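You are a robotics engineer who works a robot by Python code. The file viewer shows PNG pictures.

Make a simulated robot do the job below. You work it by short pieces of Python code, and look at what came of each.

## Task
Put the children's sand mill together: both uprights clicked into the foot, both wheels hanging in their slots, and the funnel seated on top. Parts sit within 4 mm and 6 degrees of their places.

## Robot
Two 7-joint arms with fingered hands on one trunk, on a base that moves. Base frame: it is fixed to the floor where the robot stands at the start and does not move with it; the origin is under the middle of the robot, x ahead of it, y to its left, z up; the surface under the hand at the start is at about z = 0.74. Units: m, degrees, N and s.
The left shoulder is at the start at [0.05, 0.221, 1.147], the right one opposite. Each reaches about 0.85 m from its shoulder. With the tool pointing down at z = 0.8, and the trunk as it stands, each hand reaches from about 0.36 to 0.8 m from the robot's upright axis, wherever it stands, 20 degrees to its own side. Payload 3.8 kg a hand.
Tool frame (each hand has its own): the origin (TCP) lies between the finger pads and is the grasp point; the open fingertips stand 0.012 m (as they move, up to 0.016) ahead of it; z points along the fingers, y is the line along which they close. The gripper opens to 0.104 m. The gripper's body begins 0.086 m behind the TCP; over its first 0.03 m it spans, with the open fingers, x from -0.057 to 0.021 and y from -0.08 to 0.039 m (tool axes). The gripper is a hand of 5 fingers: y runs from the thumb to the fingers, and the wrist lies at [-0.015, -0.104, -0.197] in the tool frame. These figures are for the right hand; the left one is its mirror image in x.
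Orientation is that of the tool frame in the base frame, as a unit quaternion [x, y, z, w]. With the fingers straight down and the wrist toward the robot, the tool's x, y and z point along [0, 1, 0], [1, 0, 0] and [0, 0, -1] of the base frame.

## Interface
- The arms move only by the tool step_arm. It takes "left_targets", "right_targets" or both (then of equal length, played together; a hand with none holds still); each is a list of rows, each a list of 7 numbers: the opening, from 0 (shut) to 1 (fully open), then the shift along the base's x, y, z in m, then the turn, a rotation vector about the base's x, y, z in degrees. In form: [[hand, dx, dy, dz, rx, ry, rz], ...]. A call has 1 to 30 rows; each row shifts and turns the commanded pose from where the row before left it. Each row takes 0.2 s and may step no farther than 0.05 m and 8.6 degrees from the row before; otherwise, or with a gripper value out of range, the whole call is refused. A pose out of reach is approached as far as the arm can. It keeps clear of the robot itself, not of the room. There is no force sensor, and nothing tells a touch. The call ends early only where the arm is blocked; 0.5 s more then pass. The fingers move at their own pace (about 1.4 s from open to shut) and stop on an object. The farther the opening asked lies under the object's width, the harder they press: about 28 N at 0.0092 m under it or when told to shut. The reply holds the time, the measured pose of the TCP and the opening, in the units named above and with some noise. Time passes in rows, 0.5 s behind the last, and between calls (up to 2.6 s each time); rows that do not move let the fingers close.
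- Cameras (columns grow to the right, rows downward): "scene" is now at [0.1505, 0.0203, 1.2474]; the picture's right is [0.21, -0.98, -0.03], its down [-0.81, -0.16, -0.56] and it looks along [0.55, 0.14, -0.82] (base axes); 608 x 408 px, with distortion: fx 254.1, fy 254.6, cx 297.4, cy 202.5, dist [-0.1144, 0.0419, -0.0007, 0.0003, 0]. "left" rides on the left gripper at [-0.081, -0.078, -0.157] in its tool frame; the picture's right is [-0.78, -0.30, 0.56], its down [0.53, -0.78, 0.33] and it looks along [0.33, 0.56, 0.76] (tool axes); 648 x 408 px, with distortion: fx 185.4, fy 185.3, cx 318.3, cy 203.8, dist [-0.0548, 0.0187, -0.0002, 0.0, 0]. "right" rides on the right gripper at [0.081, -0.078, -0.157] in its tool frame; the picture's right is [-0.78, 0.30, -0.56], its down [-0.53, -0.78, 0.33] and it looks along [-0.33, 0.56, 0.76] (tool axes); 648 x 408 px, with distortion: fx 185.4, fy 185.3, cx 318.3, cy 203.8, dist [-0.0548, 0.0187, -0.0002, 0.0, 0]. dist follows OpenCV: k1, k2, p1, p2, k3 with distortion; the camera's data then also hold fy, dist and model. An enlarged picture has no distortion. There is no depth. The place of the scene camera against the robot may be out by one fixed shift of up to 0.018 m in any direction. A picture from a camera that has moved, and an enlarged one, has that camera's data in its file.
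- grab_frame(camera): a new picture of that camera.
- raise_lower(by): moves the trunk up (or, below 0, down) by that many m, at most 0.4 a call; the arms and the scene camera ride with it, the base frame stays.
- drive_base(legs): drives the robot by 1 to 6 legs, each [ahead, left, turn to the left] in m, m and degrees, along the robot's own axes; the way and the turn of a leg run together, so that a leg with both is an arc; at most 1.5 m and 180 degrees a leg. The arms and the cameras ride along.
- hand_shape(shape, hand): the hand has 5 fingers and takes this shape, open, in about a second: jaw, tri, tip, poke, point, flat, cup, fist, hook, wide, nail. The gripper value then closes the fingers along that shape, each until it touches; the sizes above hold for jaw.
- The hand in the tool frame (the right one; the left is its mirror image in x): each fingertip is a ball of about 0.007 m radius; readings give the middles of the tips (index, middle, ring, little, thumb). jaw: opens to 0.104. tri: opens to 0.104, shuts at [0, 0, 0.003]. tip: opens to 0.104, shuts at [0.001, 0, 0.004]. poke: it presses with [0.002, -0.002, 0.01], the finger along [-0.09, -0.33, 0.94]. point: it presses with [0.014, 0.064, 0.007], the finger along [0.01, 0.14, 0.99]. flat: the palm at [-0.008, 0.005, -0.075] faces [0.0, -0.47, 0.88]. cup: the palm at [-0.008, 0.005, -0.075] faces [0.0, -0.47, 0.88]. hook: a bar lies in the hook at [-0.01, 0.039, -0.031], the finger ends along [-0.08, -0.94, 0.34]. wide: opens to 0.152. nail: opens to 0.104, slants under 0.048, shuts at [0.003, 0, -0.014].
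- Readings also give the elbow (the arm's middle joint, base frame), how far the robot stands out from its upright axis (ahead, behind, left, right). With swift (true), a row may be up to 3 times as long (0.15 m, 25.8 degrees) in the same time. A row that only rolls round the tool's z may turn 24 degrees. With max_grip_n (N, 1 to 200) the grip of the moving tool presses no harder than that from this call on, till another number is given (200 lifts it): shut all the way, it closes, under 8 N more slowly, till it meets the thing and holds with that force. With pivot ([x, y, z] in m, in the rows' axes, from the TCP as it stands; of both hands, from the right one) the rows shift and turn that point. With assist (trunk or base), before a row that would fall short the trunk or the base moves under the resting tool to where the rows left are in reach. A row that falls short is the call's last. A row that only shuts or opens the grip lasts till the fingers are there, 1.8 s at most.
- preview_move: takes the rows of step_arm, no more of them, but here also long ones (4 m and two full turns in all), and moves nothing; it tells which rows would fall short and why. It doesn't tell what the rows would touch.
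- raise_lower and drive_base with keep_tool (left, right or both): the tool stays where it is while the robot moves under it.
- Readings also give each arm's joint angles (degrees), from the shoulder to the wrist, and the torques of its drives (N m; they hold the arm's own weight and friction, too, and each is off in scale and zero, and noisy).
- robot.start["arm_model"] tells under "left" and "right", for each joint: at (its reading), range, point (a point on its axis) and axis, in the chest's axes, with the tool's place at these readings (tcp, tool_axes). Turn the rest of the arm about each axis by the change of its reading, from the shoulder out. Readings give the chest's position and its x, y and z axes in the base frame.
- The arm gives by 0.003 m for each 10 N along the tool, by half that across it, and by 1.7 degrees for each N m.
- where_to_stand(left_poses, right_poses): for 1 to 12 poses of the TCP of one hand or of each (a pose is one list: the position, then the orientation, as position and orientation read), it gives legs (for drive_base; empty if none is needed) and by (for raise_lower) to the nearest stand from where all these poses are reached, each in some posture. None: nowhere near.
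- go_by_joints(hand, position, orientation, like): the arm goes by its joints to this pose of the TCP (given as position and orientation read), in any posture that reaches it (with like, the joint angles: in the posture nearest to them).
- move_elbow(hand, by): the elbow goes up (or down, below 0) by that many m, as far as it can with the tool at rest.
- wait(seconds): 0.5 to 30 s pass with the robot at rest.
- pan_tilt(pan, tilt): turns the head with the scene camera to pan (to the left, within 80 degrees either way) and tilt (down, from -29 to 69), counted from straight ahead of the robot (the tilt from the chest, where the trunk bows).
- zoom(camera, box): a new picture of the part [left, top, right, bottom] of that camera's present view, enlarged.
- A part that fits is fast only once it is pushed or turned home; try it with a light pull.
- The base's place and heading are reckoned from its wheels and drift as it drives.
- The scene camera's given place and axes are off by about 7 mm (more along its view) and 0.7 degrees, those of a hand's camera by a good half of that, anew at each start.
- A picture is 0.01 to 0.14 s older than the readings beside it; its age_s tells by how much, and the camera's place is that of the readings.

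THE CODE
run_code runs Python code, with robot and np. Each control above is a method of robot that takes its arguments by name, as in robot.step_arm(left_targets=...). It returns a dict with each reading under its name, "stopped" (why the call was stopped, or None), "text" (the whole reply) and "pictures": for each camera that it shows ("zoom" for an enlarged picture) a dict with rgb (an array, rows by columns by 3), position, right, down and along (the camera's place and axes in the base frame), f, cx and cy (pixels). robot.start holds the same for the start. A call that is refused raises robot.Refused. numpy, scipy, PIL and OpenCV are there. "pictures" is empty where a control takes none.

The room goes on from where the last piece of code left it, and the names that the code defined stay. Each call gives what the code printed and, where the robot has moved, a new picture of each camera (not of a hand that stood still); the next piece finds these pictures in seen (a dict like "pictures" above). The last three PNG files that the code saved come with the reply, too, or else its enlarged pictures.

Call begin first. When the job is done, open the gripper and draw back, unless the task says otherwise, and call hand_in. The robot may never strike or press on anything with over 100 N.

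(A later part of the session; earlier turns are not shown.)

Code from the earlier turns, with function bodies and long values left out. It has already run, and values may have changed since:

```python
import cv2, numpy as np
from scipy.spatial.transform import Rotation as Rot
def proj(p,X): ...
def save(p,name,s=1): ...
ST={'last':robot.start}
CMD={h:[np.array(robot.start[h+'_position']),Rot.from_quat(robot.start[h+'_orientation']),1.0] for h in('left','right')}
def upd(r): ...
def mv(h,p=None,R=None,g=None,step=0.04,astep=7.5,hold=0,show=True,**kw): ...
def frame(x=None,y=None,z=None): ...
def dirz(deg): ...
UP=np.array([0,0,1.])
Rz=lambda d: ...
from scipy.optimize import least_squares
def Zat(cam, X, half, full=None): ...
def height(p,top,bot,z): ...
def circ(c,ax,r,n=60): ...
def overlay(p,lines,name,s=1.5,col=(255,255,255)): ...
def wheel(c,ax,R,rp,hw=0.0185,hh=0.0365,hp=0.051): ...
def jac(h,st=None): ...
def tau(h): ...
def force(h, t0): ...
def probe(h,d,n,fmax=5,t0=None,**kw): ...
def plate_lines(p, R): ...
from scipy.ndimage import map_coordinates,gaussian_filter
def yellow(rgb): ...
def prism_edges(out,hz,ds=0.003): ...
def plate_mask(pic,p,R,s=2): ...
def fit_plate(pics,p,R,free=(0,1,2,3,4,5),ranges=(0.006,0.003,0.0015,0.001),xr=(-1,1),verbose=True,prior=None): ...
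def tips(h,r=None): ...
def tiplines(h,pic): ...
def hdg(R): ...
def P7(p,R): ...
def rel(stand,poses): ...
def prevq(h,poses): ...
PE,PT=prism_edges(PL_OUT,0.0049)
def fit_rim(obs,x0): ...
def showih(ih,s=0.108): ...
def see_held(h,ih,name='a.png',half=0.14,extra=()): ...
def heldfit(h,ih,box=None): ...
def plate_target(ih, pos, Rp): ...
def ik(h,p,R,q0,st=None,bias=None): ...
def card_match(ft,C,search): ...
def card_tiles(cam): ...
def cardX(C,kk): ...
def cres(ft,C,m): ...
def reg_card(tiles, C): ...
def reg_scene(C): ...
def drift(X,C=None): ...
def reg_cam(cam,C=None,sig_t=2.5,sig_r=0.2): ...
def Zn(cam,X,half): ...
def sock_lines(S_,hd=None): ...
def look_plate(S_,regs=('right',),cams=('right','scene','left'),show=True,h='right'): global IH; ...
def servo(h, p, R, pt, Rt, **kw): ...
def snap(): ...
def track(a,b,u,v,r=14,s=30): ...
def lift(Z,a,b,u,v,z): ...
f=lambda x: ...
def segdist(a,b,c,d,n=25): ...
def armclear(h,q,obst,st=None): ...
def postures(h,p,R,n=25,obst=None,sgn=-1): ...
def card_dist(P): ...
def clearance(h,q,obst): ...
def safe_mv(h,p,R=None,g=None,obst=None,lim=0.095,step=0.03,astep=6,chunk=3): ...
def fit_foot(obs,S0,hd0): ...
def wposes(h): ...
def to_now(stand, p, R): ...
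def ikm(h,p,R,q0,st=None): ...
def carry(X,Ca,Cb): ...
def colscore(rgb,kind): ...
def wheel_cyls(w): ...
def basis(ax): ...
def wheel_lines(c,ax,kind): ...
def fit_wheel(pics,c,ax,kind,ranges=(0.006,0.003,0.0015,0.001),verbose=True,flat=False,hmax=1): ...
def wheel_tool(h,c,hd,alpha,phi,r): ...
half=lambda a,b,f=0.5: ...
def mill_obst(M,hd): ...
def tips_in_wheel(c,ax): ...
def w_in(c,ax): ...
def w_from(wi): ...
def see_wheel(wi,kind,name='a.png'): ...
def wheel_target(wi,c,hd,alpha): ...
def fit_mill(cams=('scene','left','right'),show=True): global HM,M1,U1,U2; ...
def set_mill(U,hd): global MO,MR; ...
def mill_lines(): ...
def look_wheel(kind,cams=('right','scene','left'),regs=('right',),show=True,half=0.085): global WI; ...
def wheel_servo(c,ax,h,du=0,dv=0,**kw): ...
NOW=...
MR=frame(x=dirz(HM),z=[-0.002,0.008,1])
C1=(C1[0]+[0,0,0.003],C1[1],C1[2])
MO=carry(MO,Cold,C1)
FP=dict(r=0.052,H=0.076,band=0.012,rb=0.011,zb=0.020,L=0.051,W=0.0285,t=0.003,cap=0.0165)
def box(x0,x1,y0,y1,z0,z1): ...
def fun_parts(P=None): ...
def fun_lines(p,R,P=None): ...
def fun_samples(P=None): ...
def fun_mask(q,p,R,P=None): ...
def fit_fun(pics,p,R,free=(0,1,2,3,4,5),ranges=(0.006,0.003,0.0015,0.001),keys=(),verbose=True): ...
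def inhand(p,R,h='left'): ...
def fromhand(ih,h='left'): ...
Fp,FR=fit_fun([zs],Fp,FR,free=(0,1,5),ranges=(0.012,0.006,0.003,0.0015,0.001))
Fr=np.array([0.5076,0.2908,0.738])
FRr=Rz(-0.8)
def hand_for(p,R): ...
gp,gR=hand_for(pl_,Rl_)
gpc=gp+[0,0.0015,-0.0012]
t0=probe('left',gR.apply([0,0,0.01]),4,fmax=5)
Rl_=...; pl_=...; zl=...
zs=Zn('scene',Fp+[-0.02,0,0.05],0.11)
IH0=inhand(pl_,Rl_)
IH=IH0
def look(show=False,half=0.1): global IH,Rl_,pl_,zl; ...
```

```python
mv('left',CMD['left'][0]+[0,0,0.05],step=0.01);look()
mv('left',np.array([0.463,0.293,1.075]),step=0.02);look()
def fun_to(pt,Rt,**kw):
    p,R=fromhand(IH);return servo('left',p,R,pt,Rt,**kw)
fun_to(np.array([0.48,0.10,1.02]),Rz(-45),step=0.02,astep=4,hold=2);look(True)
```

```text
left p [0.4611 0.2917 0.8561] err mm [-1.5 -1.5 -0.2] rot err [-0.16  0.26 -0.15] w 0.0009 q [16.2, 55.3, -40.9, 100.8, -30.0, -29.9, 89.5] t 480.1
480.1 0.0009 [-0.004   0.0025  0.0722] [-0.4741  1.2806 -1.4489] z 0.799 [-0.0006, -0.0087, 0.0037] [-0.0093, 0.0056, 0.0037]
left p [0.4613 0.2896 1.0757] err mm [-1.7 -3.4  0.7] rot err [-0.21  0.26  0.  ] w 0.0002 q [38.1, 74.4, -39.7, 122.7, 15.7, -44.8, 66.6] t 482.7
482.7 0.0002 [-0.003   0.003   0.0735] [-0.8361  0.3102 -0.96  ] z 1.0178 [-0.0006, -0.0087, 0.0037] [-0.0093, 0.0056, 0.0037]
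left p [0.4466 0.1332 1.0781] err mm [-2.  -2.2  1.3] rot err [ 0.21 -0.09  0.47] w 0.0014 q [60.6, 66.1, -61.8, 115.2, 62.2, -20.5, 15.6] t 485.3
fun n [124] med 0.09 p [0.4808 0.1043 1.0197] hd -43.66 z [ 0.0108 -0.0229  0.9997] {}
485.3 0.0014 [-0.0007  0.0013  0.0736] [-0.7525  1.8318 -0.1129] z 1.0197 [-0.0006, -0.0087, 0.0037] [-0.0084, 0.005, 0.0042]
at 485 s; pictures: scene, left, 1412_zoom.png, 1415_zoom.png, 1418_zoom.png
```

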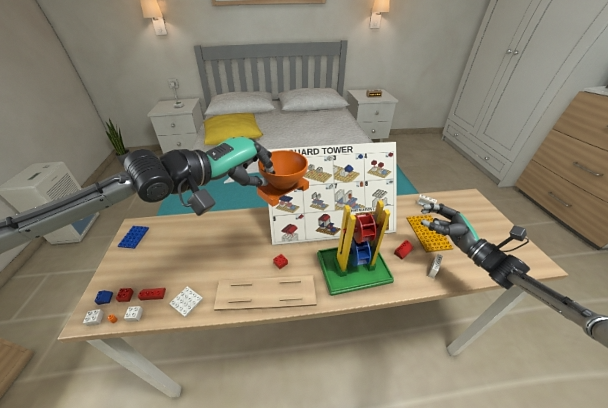

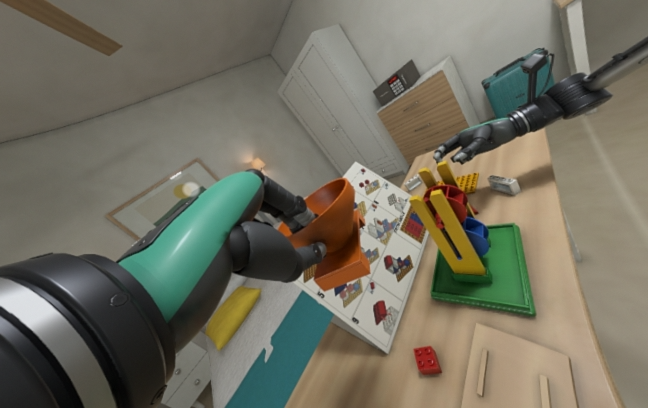

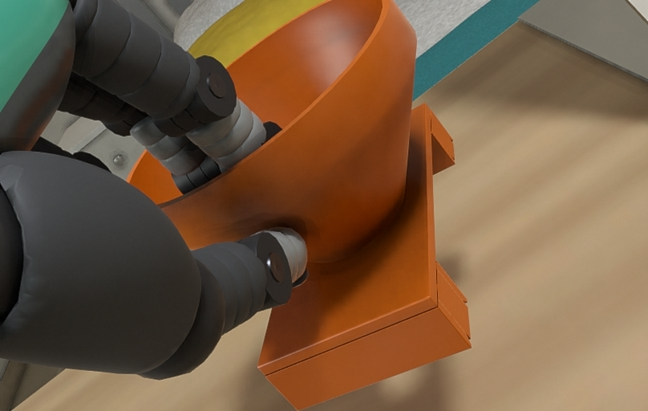

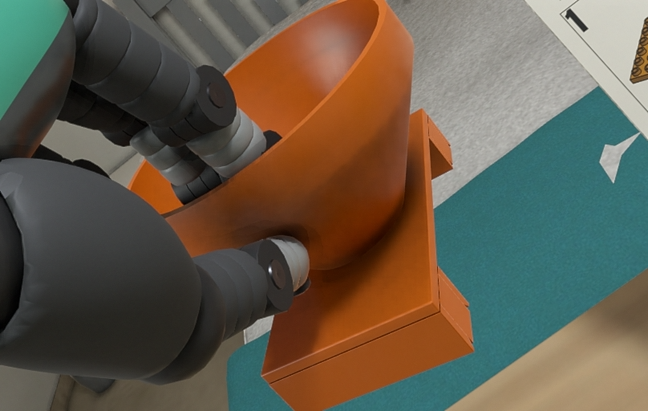

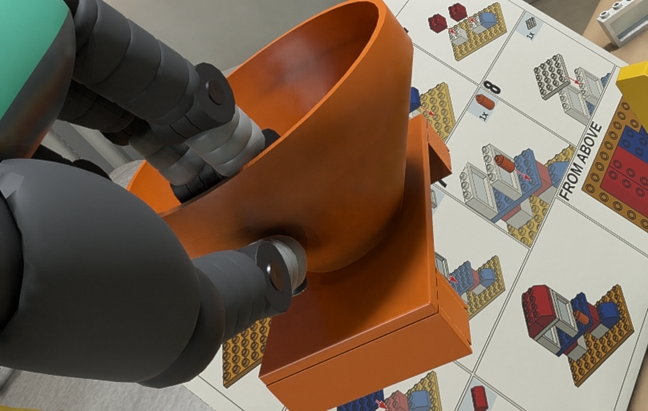

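```python
TR=MR*Rz(-90)
fun_to(MO+MR.apply([0,0.12,0.26]),TR,step=0.02,astep=4,hold=2);look(True)
NOW['left']=reg_cam('left');NOW['right']=reg_cam('right');reg_scene(C1)
RPV=MR*frame(x=UP,y=-dirz(0));pics=[Zn(c,MO+[0,0,0.15],0.16) for c in('scene','left','right')]
U1=fit_plate(pics,MO+MR.apply([0,0.04275,0]),RPV,xr=(0.035,1),ranges=(0.005,0.003,0.002,0.001));U2=fit_plate(pics,MO-MR.apply([0,0.04275,0]),RPV,xr=(0.035,1),ranges=(0.005,0.003,0.002,0.001))
T1,T2=[p+R.apply([0.22,0,0]) for p,R in(U1,U2)];d=T1-T2;print('tops',T1,T2,np.linalg.norm(d),np.degrees(np.arctan2(d[1],d[0]))-90)
for i,Z in enumerate(pics): overlay(Z,plate_lines(*U1)+plate_lines(*U2),f'{i}.png')
```

```text
left p [0.4385 0.07   1.0716] err mm [-2.   0.6  0.7] rot err [ 0.29  0.26 -0.15] w 0.0001 q [59.3, 49.4, -55.2, 94.2, 124.2, -41.1, -56.6] t 487.6
fun n [109] med 0.09 p [0.4528 0.025  1.0135] hd -73.9 z [0.0006 0.0127 0.9999] {}
487.6 0.0001 [-0.0012  0.0015  0.0748] [-0.5953  1.3437  0.1048] z 1.0135 [-0.0006, -0.0087, 0.0037] [-0.0084, 0.005, 0.0042]
left n [75, 20] res 0.06 d [ 0.0607 -0.1629 -0.0212] [-2.3072 -0.6112  1.3192]
right n [103, 121] res 0.08 d [-0.1059 -0.0917 -0.0934] [-0.2334 -5.1441  0.6055]
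scene n [68, 73] res 0.03 [-0.5642  0.3295 -0.1013] [-14.1111 -11.7124  -8.4913]
fit n [130, 163, 53] med mm 0.21 p [ 0.4754 -0.0528  0.7557] x [0.0006 0.0074 1.    ] y [-0.9571 -0.2899  0.0027]
fit n [74, 29, 195] med mm 0.29 p [ 0.5007 -0.134   0.7561] x [-0.0018  0.0046  1.    ] y [-0.9502 -0.3116 -0.0003]
tops [ 0.4756 -0.0512  0.9757] [ 0.5003 -0.133   0.9761] 0.08545620815451507 16.8415312577212
at 488 s; pictures: scene, left, 0.png, 1.png, 2.png
```

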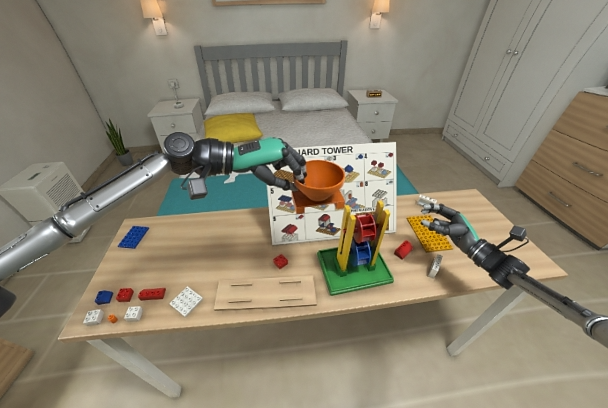

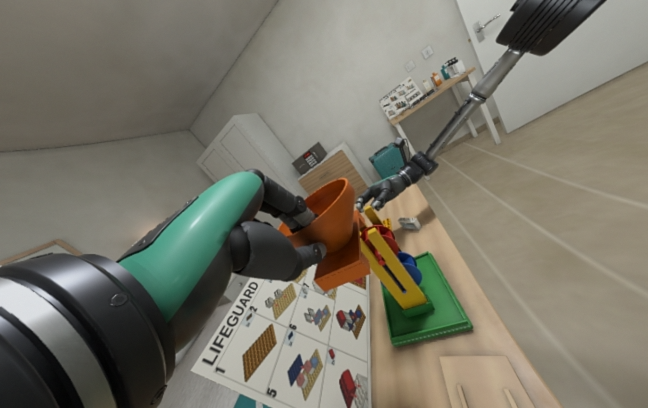

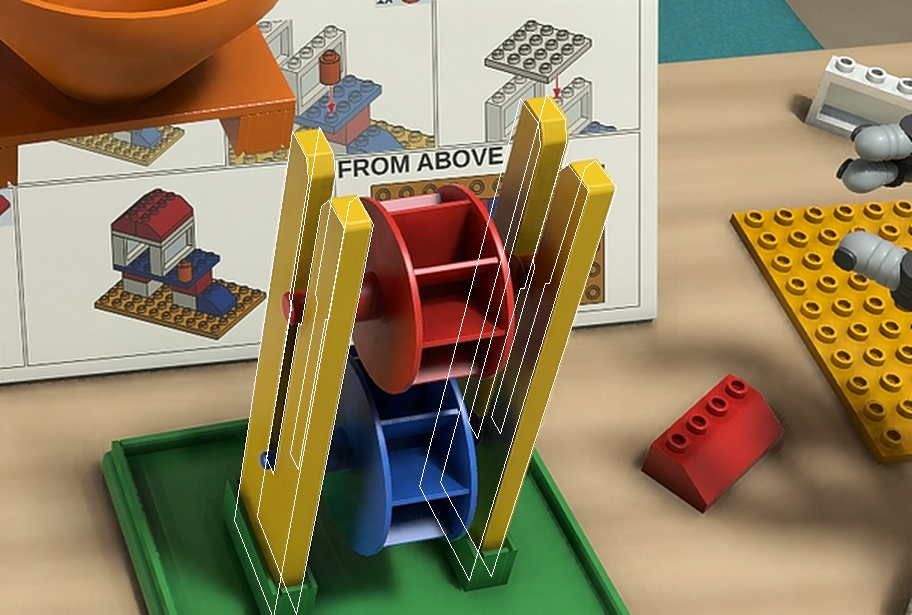

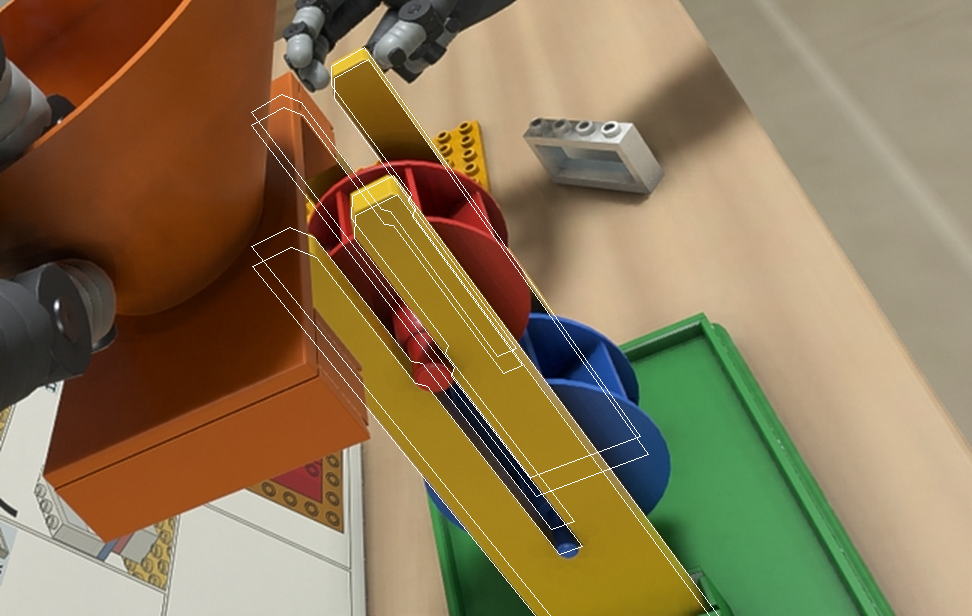

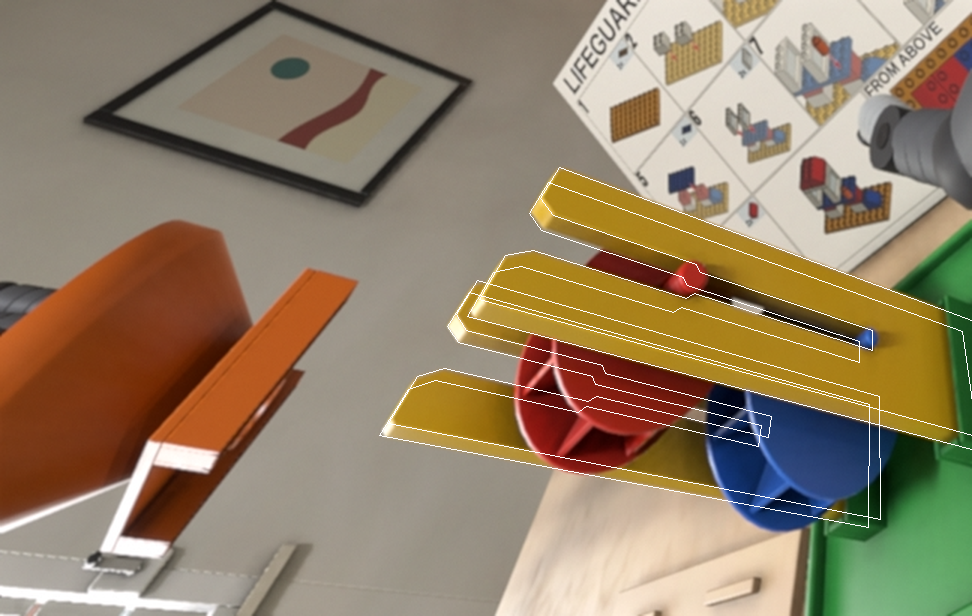

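```python
TT=0.5*(T1+T2);HT=16.8;MRt=Rot.from_rotvec(np.cross(UP,[-0.001,0.006,1]))*Rz(HT);TR=MRt*Rz(-90)
fun_to(TT+[0,0,0.032],TR,step=0.015,hold=3);look(True)
NOW['left']=reg_cam('left')
zr=Zn('right',pl_+[0,0,0.0],0.075);zs=Zn('scene',pl_+[0,0,0.0],0.085);zl=Zn('left',pl_+[0,0,0.0],0.085)
save(zr,'zr.png',1.8);save(zs,'zs.png',1.8);save(zl,'zl.png',1.8)
```

```text
left p [ 0.4736 -0.052   1.0681] err mm [-1.5 -3.7  2.5] rot err [-0.05 -0.03  0.14] w 0.0006 q [68.1, 31.2, -65.4, 83.3, 113.6, -32.5, -47.7] t 490.3
fun n [115] med 0.09 p [ 0.4887 -0.0953  1.0082] hd -73.57 z [-0.01    0.004   0.9999] {}
490.3 0.0006 [-0.001  -0.0007  0.0754] [-0.2737  1.7175 -0.5571] z 1.0082 [0.0007, -0.0088, 0.0029] [-0.0089, 0.0055, 0.004]
left n [87, 57] res 0.08 d [ 0.0669 -0.2745 -0.0065] [-2.5432 -1.1393  0.1552]
at 490 s; pictures: scene, left, zr.png, zs.png, zl.png
```

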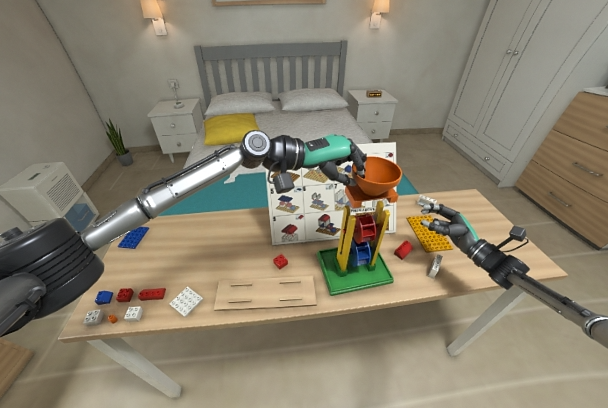

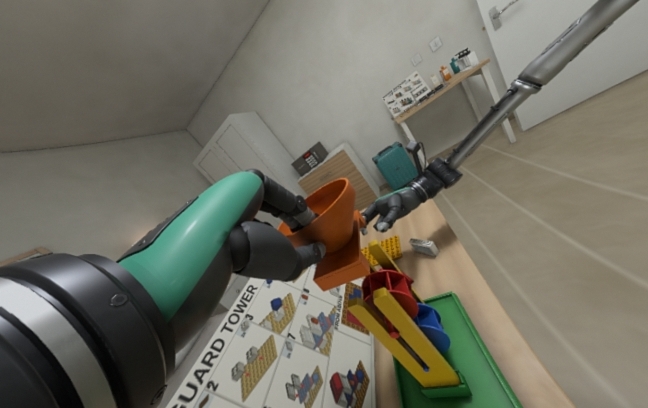

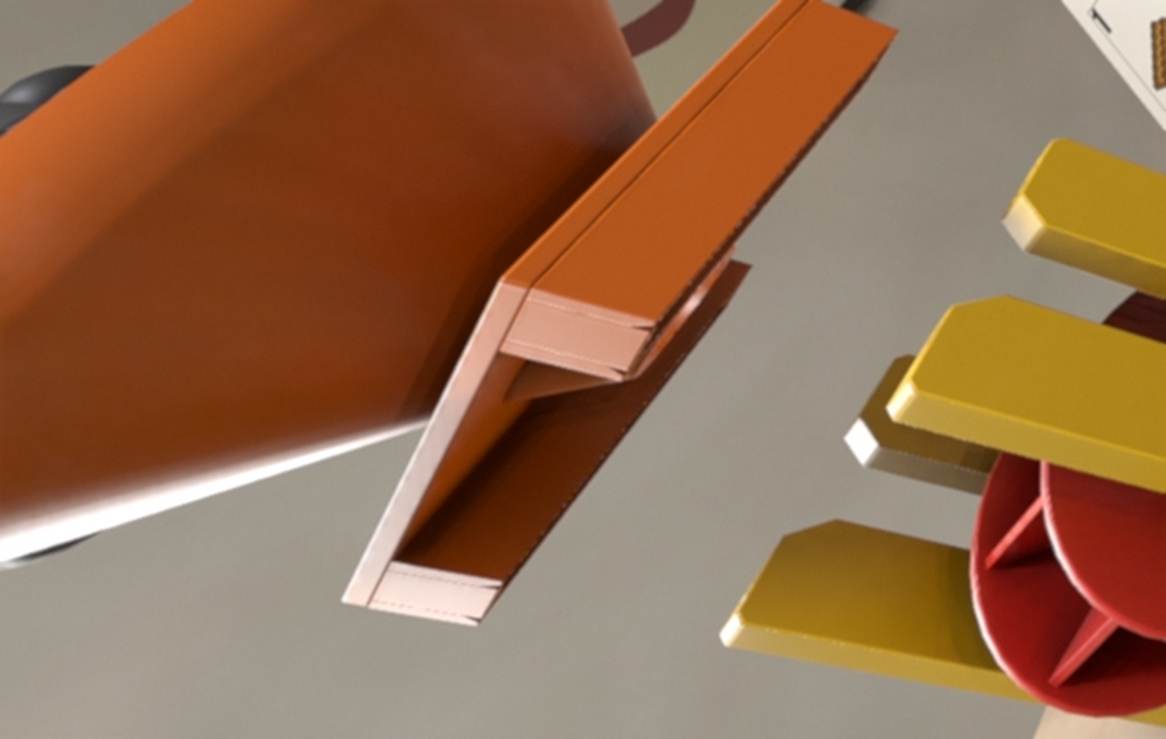

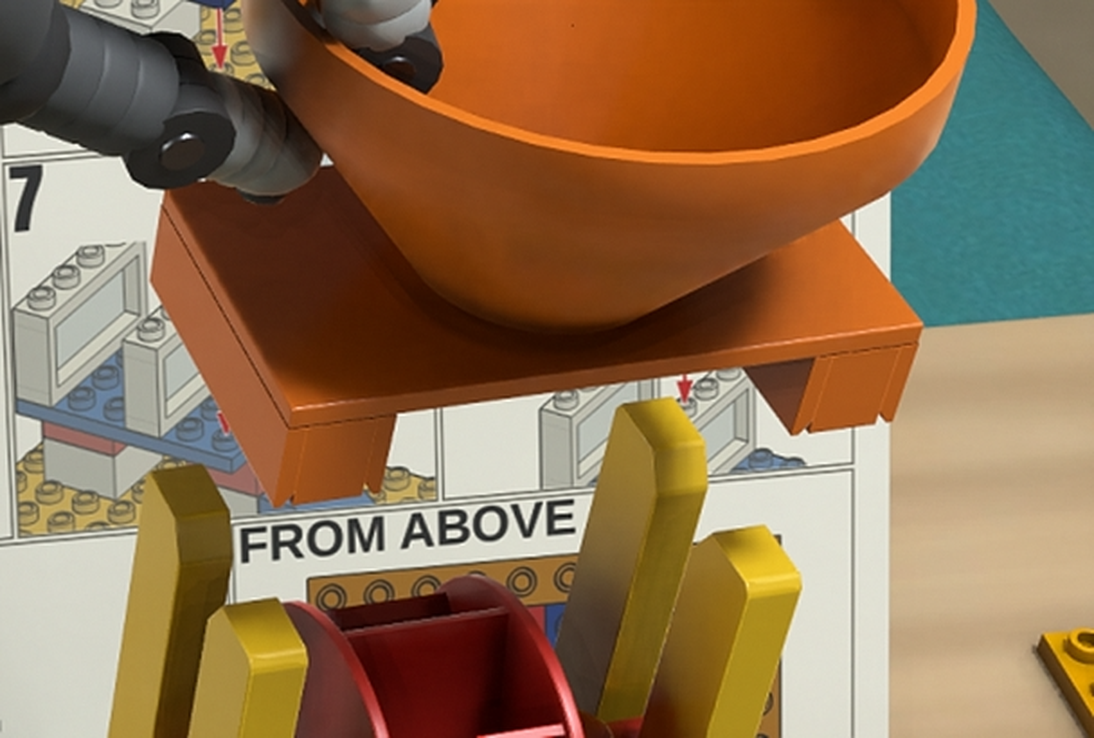

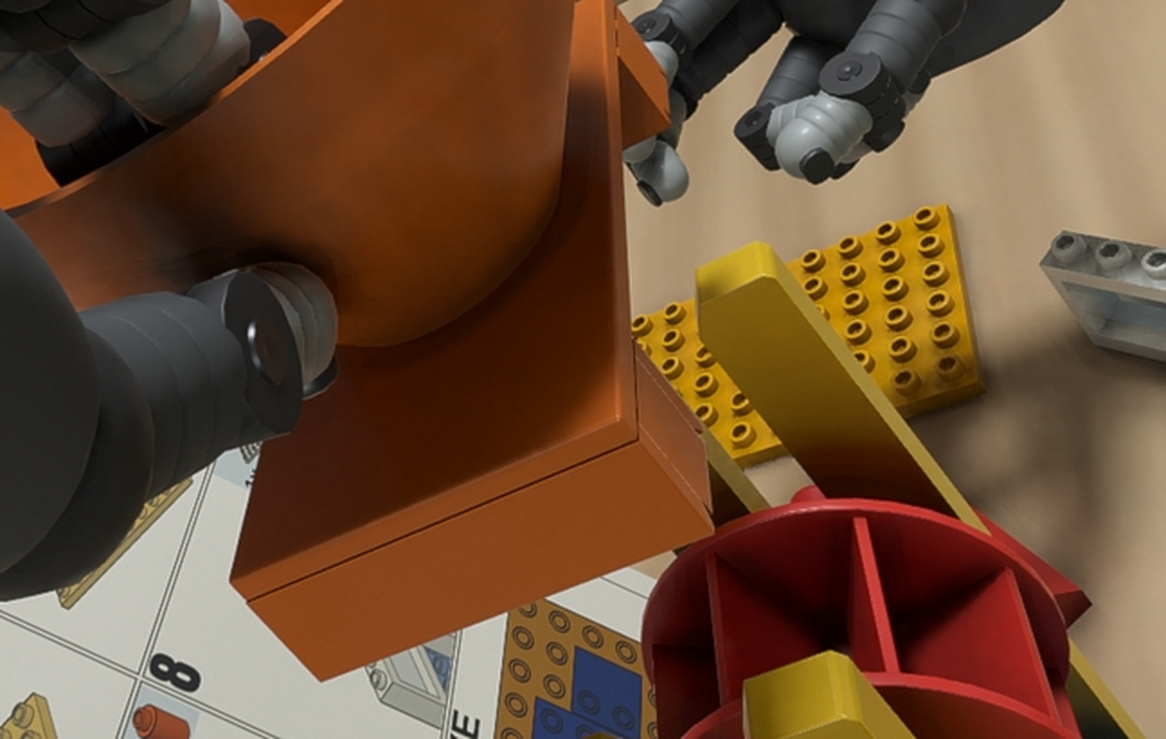

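```python
def reg_top(q,xr=(0.15,1),ranges=(0.003,0.0015,0.001)):
    # shift the camera across its view so that the uprights' tops match
    q=dict(q);y=yellow(q['rgb']);H,W=y.shape;smp=lambda im,xy,o=1:map_coordinates(im,[xy[...,1],xy[...,0]],order=o,mode='nearest');tot=np.zeros(3)
    for rg in ranges:
        m=np.maximum(plate_mask(q,*U1),plate_mask(q,*U2));Xs=[];tg=[];ns=[];scs=[]
        for p,R in(U1,U2):
            X=R.apply(PE)+p;uv=proj(q,X);t=proj(q,X+R.apply(PT)*1e-3)-uv;t/=np.linalg.norm(t,axis=1,keepdims=True)+1e-9;n=np.c_[t[:,1],-t[:,0]]
            a=smp(m,(uv+1.5*n+0.5)*2-0.5,0).astype(int);b=smp(m,(uv-1.5*n+0.5)*2-0.5,0).astype(int)
            ok=(a!=b)&(uv[:,0]>4)&(uv[:,0]<W-5)&(uv[:,1]>4)&(uv[:,1]<H-5)&(PE[:,0]>=xr[0]);n=n*np.where(a>b,-1,1)[:,None];sc=((X-q['position'])@q['along'])/q['f']
            for i in np.where(ok)[0]:
                r=max(rg/sc[i],3);s=np.arange(-r-2,r+2.01,0.25);v=smp(y,uv[i]+s[:,None]*n[i]);g=v[:-12]-v[12:];j=np.argmax(g)
                if g[j]<0.35 or j==0 or j==len(g)-1: continue
                lo=max(0,j-6);hi=min(len(g),j+7);w=np.clip(g[lo:hi]-0.6*g[j],0,None);Xs.append(X[i]);tg.append(uv[i]+(w@s[6:-6][lo:hi]/w.sum())*n[i]);ns.append(n[i]);scs.append(sc[i])
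        Xs,tg,ns,scs=map(np.array,(Xs,tg,ns,scs));B=np.array([q['right'],q['down']])
        f=lambda x:np.r_[((proj(q,Xs-x@B)-tg)*ns).sum(1)*scs*1000,(x+B@tot)*300]
        so=least_squares(f,np.zeros(2),loss='cauchy',f_scale=max(0.3,rg*200),x_scale=0.001);q['position']=np.array(q['position'])+so.x@B;tot+=so.x@B
    return q,len(Xs),np.round(MRt.inv().apply(tot)*1000,1),np.median(np.abs(so.fun)).round(2)
def meas(show=True,regl=True):
    global FW,PQ
    if regl: NOW['left']=reg_cam('left')
    p,R=FW;PQ=[]
    for c,hf in(('scene',0.125),('left',0.13),('right',0.13)):
        q,n,sh,md=reg_top(Zn(c,TT+[0,0,0.018],hf));PQ.append(q);print(c,n,sh,md)
    FW=fit_fun(PQ,p,R,verbose=True);p,R=FW
    loc=lambda x:np.round(MRt.inv().apply(p+R.apply(x)-TT)*1000,1)
    print('mid',loc([0,0,0]),'A',loc([-0.04275,0,0])-[0,42.75,0],'B',loc([0.04275,0,0])+[0,42.75,0],'rot(u,v,z)',np.round(MRt.inv().apply((R*TR.inv()).as_rotvec(degrees=True)),2))
    if show:
        for i,q in enumerate(PQ): overlay(q,fun_lines(p,R)+[l for U in(U1,U2) for l in plate_lines(*U)],f'{i}.png',s=1.8)
FW=(pl_,Rl_);meas(regl=False)
```

```text
scene 88 [-0.2  0.  -0.2] 0.18
left 61 [ 0.3  0.3 -0.6] 0.17
right 95 [-0.7  0.9 -0.9] 0.35
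fun n [146, 89, 98] med 0.2 p [ 0.4897 -0.0926  1.0124] hd -73.03 z [-0.0099 -0.0114  0.9999] {}
mid [ 1.5 -1.2 36.5] A [ 1.4  -1.15 37.1 ] B [ 1.6  -1.15 35.9 ] rot(u,v,z) [ 0.81 -0.78  0.16]
at 490 s; pictures: 0.png, 1.png, 2.png
```

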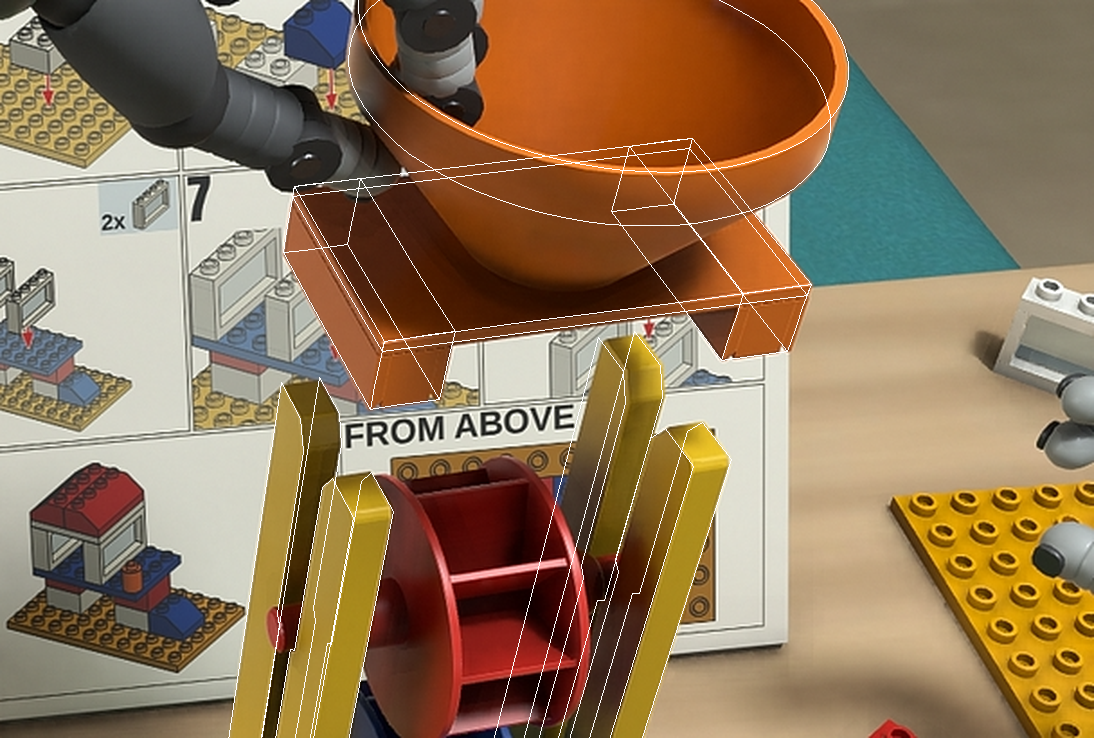

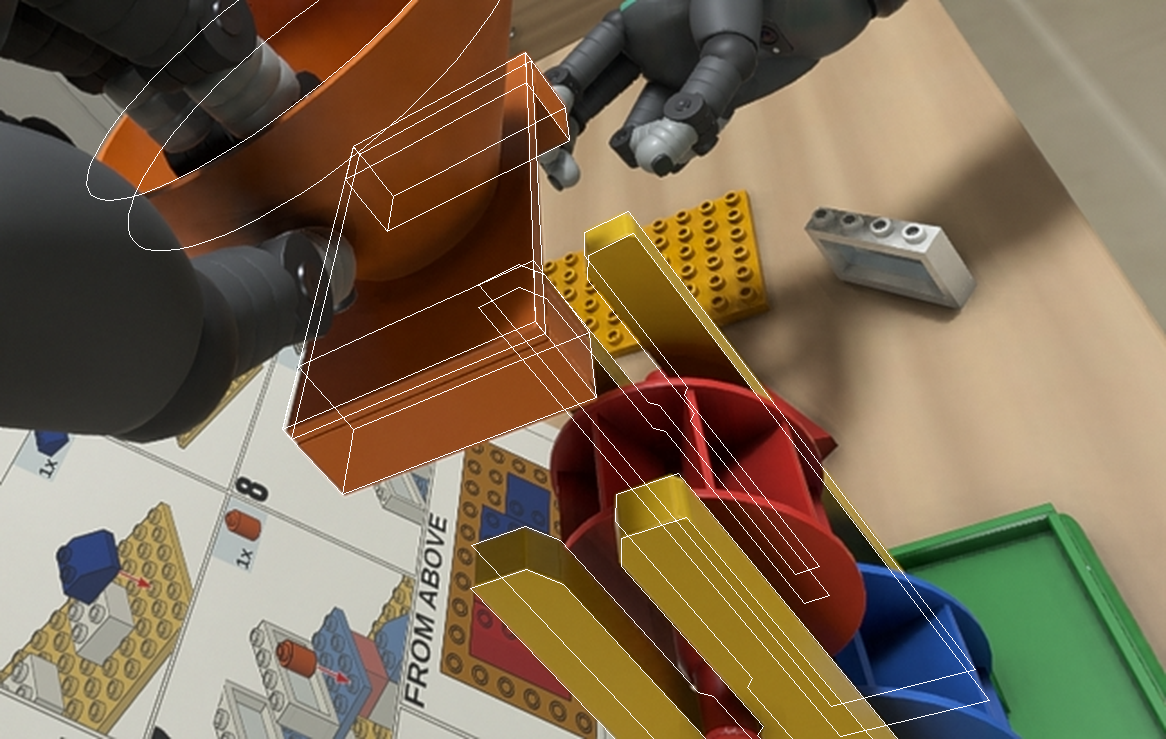

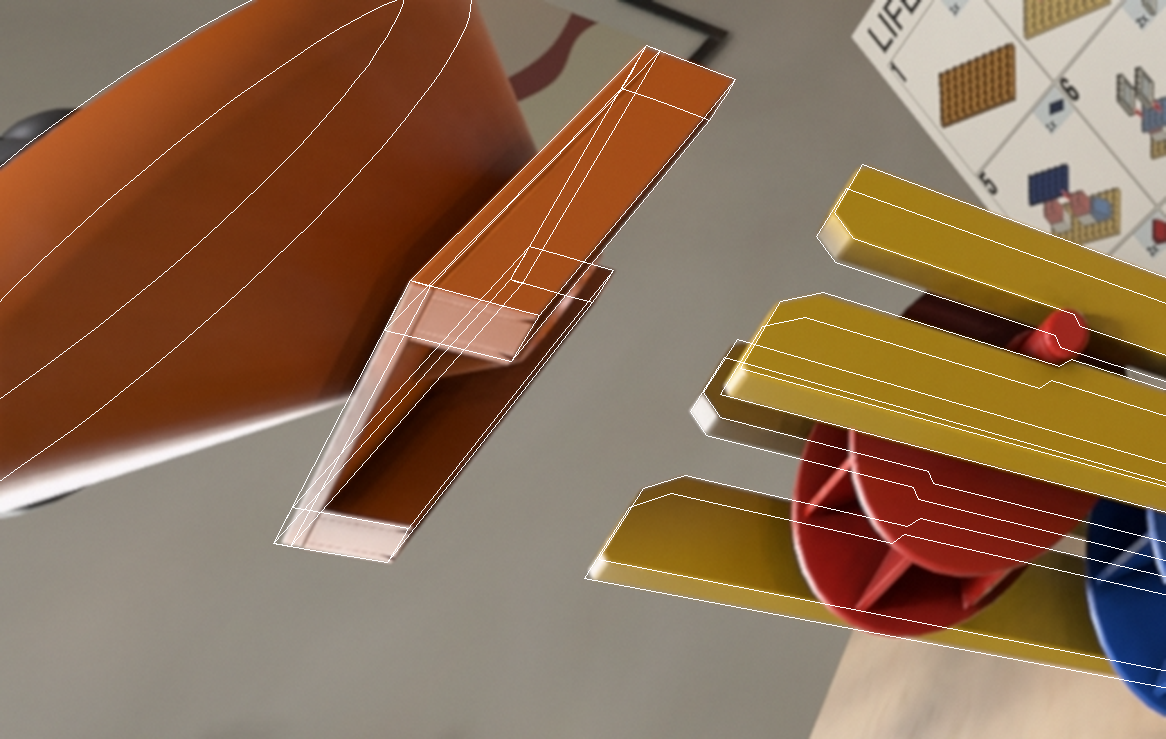

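```python
FP['t']=0.004
def go_h(hh,gain=1.0,**kw):
    global FW
    p,R=FW;pt=TT+MRt.apply([0,0,hh]);servo('left',p,R,pt,TR,step=0.008,hold=3,**kw);FW=(pt,TR)
go_h(0.012);meas(False)
go_h(0.004);meas(True)
```

```text
left p [ 0.4728 -0.0493  1.042 ] err mm [-1.1 -2.5  1.6] rot err [-0.15 -0.    0.31] w 0.0012 q [63.9, 30.5, -63.5, 81.9, 114.9, -32.5, -52.2] t 492.0
left n [77, 49] res 0.08 d [ 0.1096 -0.2057 -0.0433] [-0.8348 -0.8068  0.1402]
scene 60 [ 0.  -0.3  0.1] 0.18
left 59 [ 0.7 -0.1  1.2] 0.2
right 95 [-0.6  0.9 -1. ] 0.36
fun n [140, 95, 182] med 0.25 p [ 0.4887 -0.0923  0.988 ] hd -73.09 z [0.0025 0.0091 1.    ] {}
mid [ 0.7 -0.5 12.1] A [ 0.6  -0.45 12.  ] B [ 0.7  -0.45 12.2 ] rot(u,v,z) [-0.11  0.24  0.11]
left p [ 0.4721 -0.0485  1.0338] err mm [-1.  -1.8  1.4] rot err [-0.32  0.2   0.42] w 0.0021 q [62.8, 30.2, -63.0, 81.5, 115.1, -32.5, -53.5] t 493.1
left n [69, 42] res 0.06 d [ 0.0829 -0.2605 -0.0914] [-2.4562 -1.1578  0.1786]
scene 52 [-1.1  0.4 -1.4] 0.14
left 48 [ 0.2  0.3 -0.9] 0.1
right 87 [-0.6  0.9 -0.9] 0.39
fun n [146, 85, 111] med 0.27 p [ 0.4853 -0.0896  0.9795] hd -71.96 z [ 0.0044 -0.0048  1.    ] {}
mid [-1.8  3.1  3.6] A [-2.8   3.15  4.1 ] B [-0.9   3.15  3.1 ] rot(u,v,z) [0.69 0.11 1.24]
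at 493 s; pictures: scene, left, 0.png, 1.png, 2.png
```

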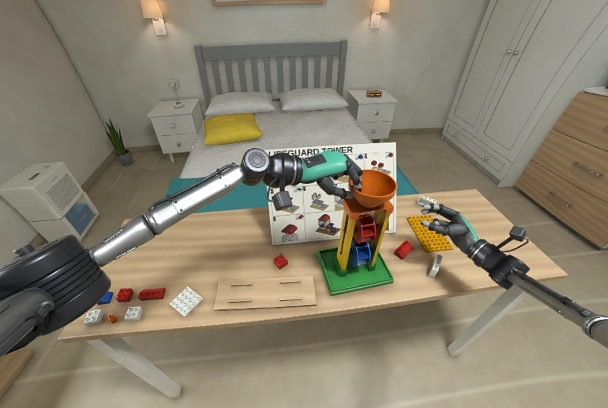

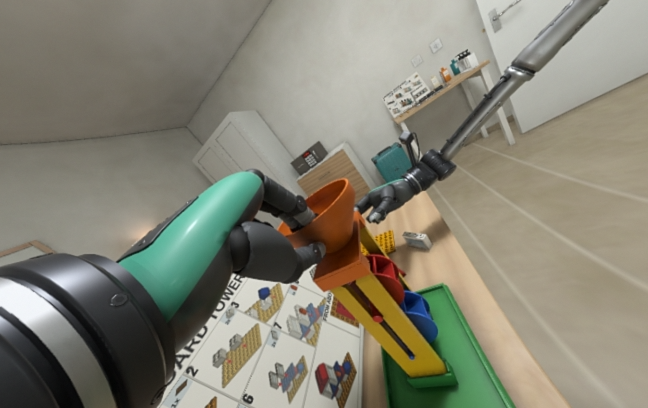

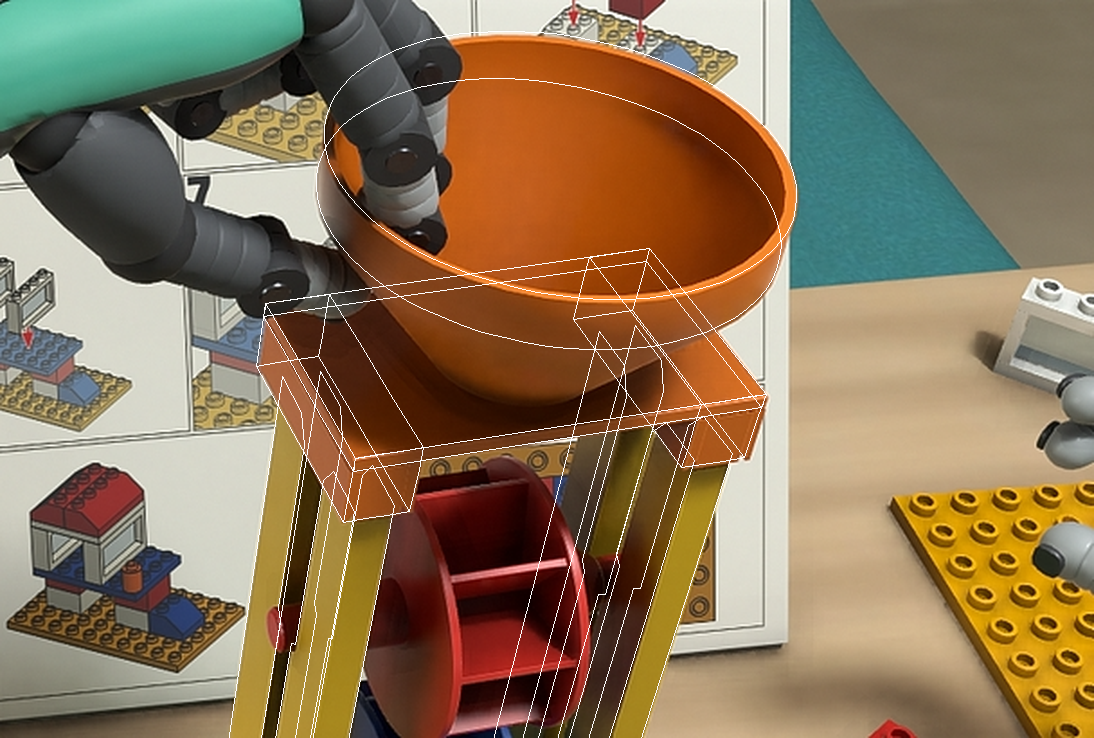

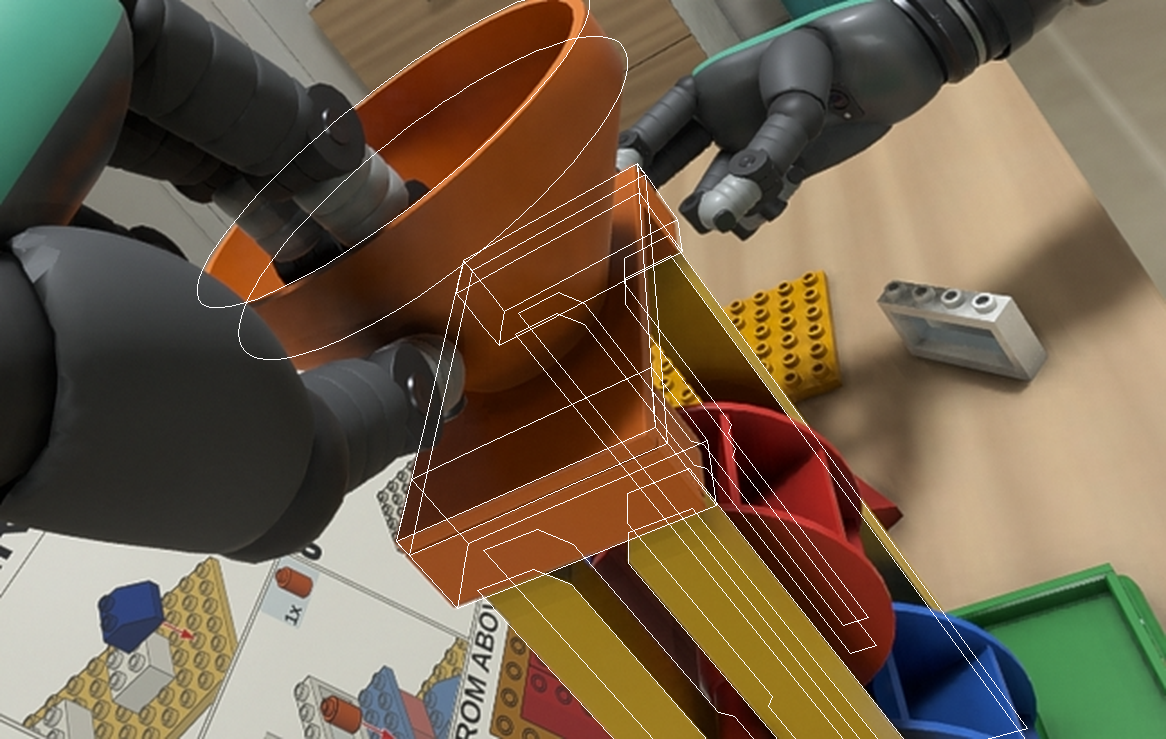

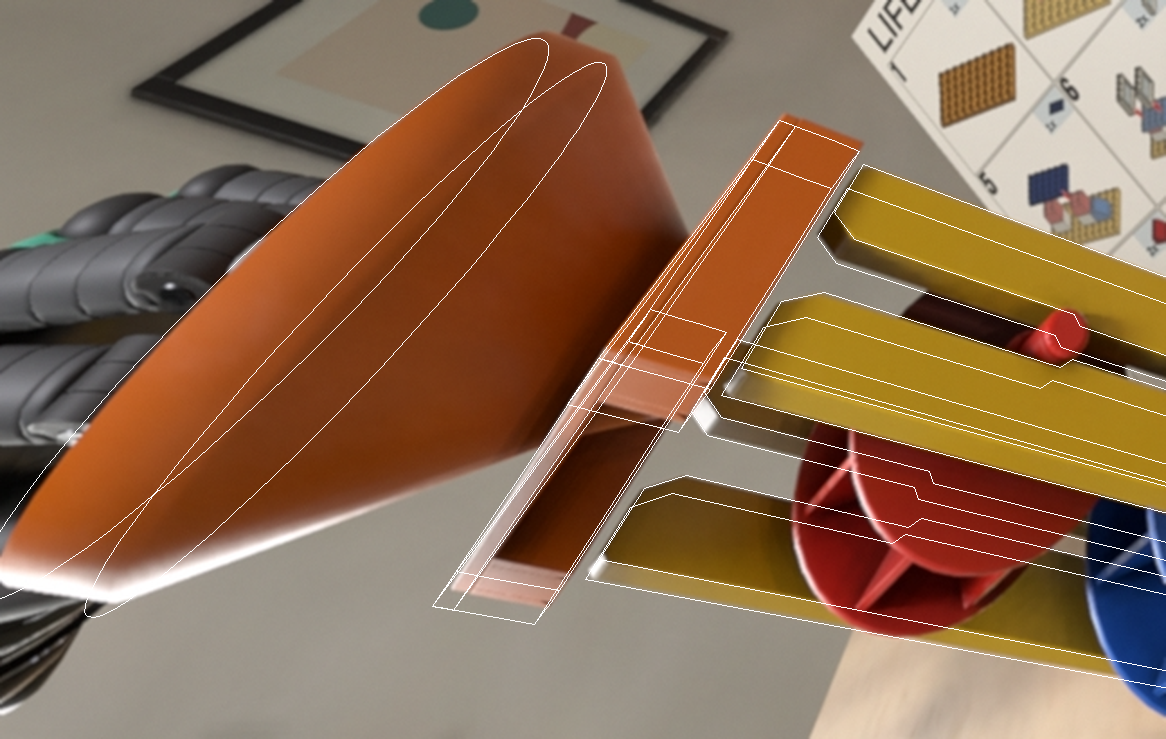

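```python
_cs=colscore
def colscore(rgb,kind,pink=False):
    s=_cs(rgb,kind)
    if kind=='orange' and PINK.get(id(rgb)):
        f=gaussian_filter(rgb.astype(float),(0.7,0.7,0));R,Gc,B=f[...,0],f[...,1],f[...,2];S=R+Gc+B+20
        s=np.maximum(s,np.clip(((R-Gc)/S-0.012)/0.05,0,1)*np.clip((B/(Gc+1)-0.5)/0.15,0,1))
    return s
PINK={}
def rep_f(p,R,tag=''):
    loc=lambda x:np.round(MRt.inv().apply(p+R.apply(x)-TT)*1000,1)
    print(tag,'mid',loc([0,0,0]),'A',loc([-0.04275,0,0])-[0,42.75,0],'B',loc([0.04275,0,0])+[0,42.75,0],'rot(u,v,z)',np.round(MRt.inv().apply((R*TR.inv()).as_rotvec(degrees=True)),2))
def meas(show=True,regl=True):
    global FW,PQ
    if regl: NOW['left']=reg_cam('left')
    p,R=FW;c=TT+[0,0,0.018];PINK.clear()
    qs=Zn('scene',c,0.125);ql,n,sh,md=reg_top(Zn('left',c,0.13));qr,n2,sh2,md2=reg_top(Zn('right',c,0.13));PINK[id(qr['rgb'])]=1;print('left',n,sh,md,'right',n2,sh2,md2)
    PQ=[qs,ql,qr]
    a=fit_fun([qs,qr],p,R);rep_f(*a,'scene+right')
    b=fit_fun(PQ,*a,ranges=(0.002,0.001));rep_f(*b,'all');FW=a
    if show:
        for i,q in enumerate(PQ): overlay(q,fun_lines(*a)+[l for U in(U1,U2) for l in plate_lines(*U)],f'{i}.png',s=1.8)
FW=(TT+[0,0,0.004],TR);meas(True,False)
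```

```text
left 46 [ 0.2  0.3 -0.9] 0.09 right 88 [-0.6  0.9 -0.9] 0.4
fun n [146, 135] med 0.14 p [ 0.4886 -0.091   0.9785] hd -73.38 z [0.0056 0.0072 1.    ] {}
scene+right mid [0.9 0.8 2.6] A [1.   0.85 2.6 ] B [0.8  0.85 2.6 ] rot(u,v,z) [ 0.04  0.38 -0.18]
fun n [146, 107, 130] med 0.19 p [ 0.4883 -0.0911  0.9784] hd -73.0 z [0.0068 0.0081 0.9999] {}
all mid [0.6 0.9 2.5] A [0.5  0.85 2.5 ] B [0.8  0.85 2.5 ] rot(u,v,z) [0.01 0.46 0.2 ]
at 493 s; pictures: 0.png, 1.png, 2.png
```

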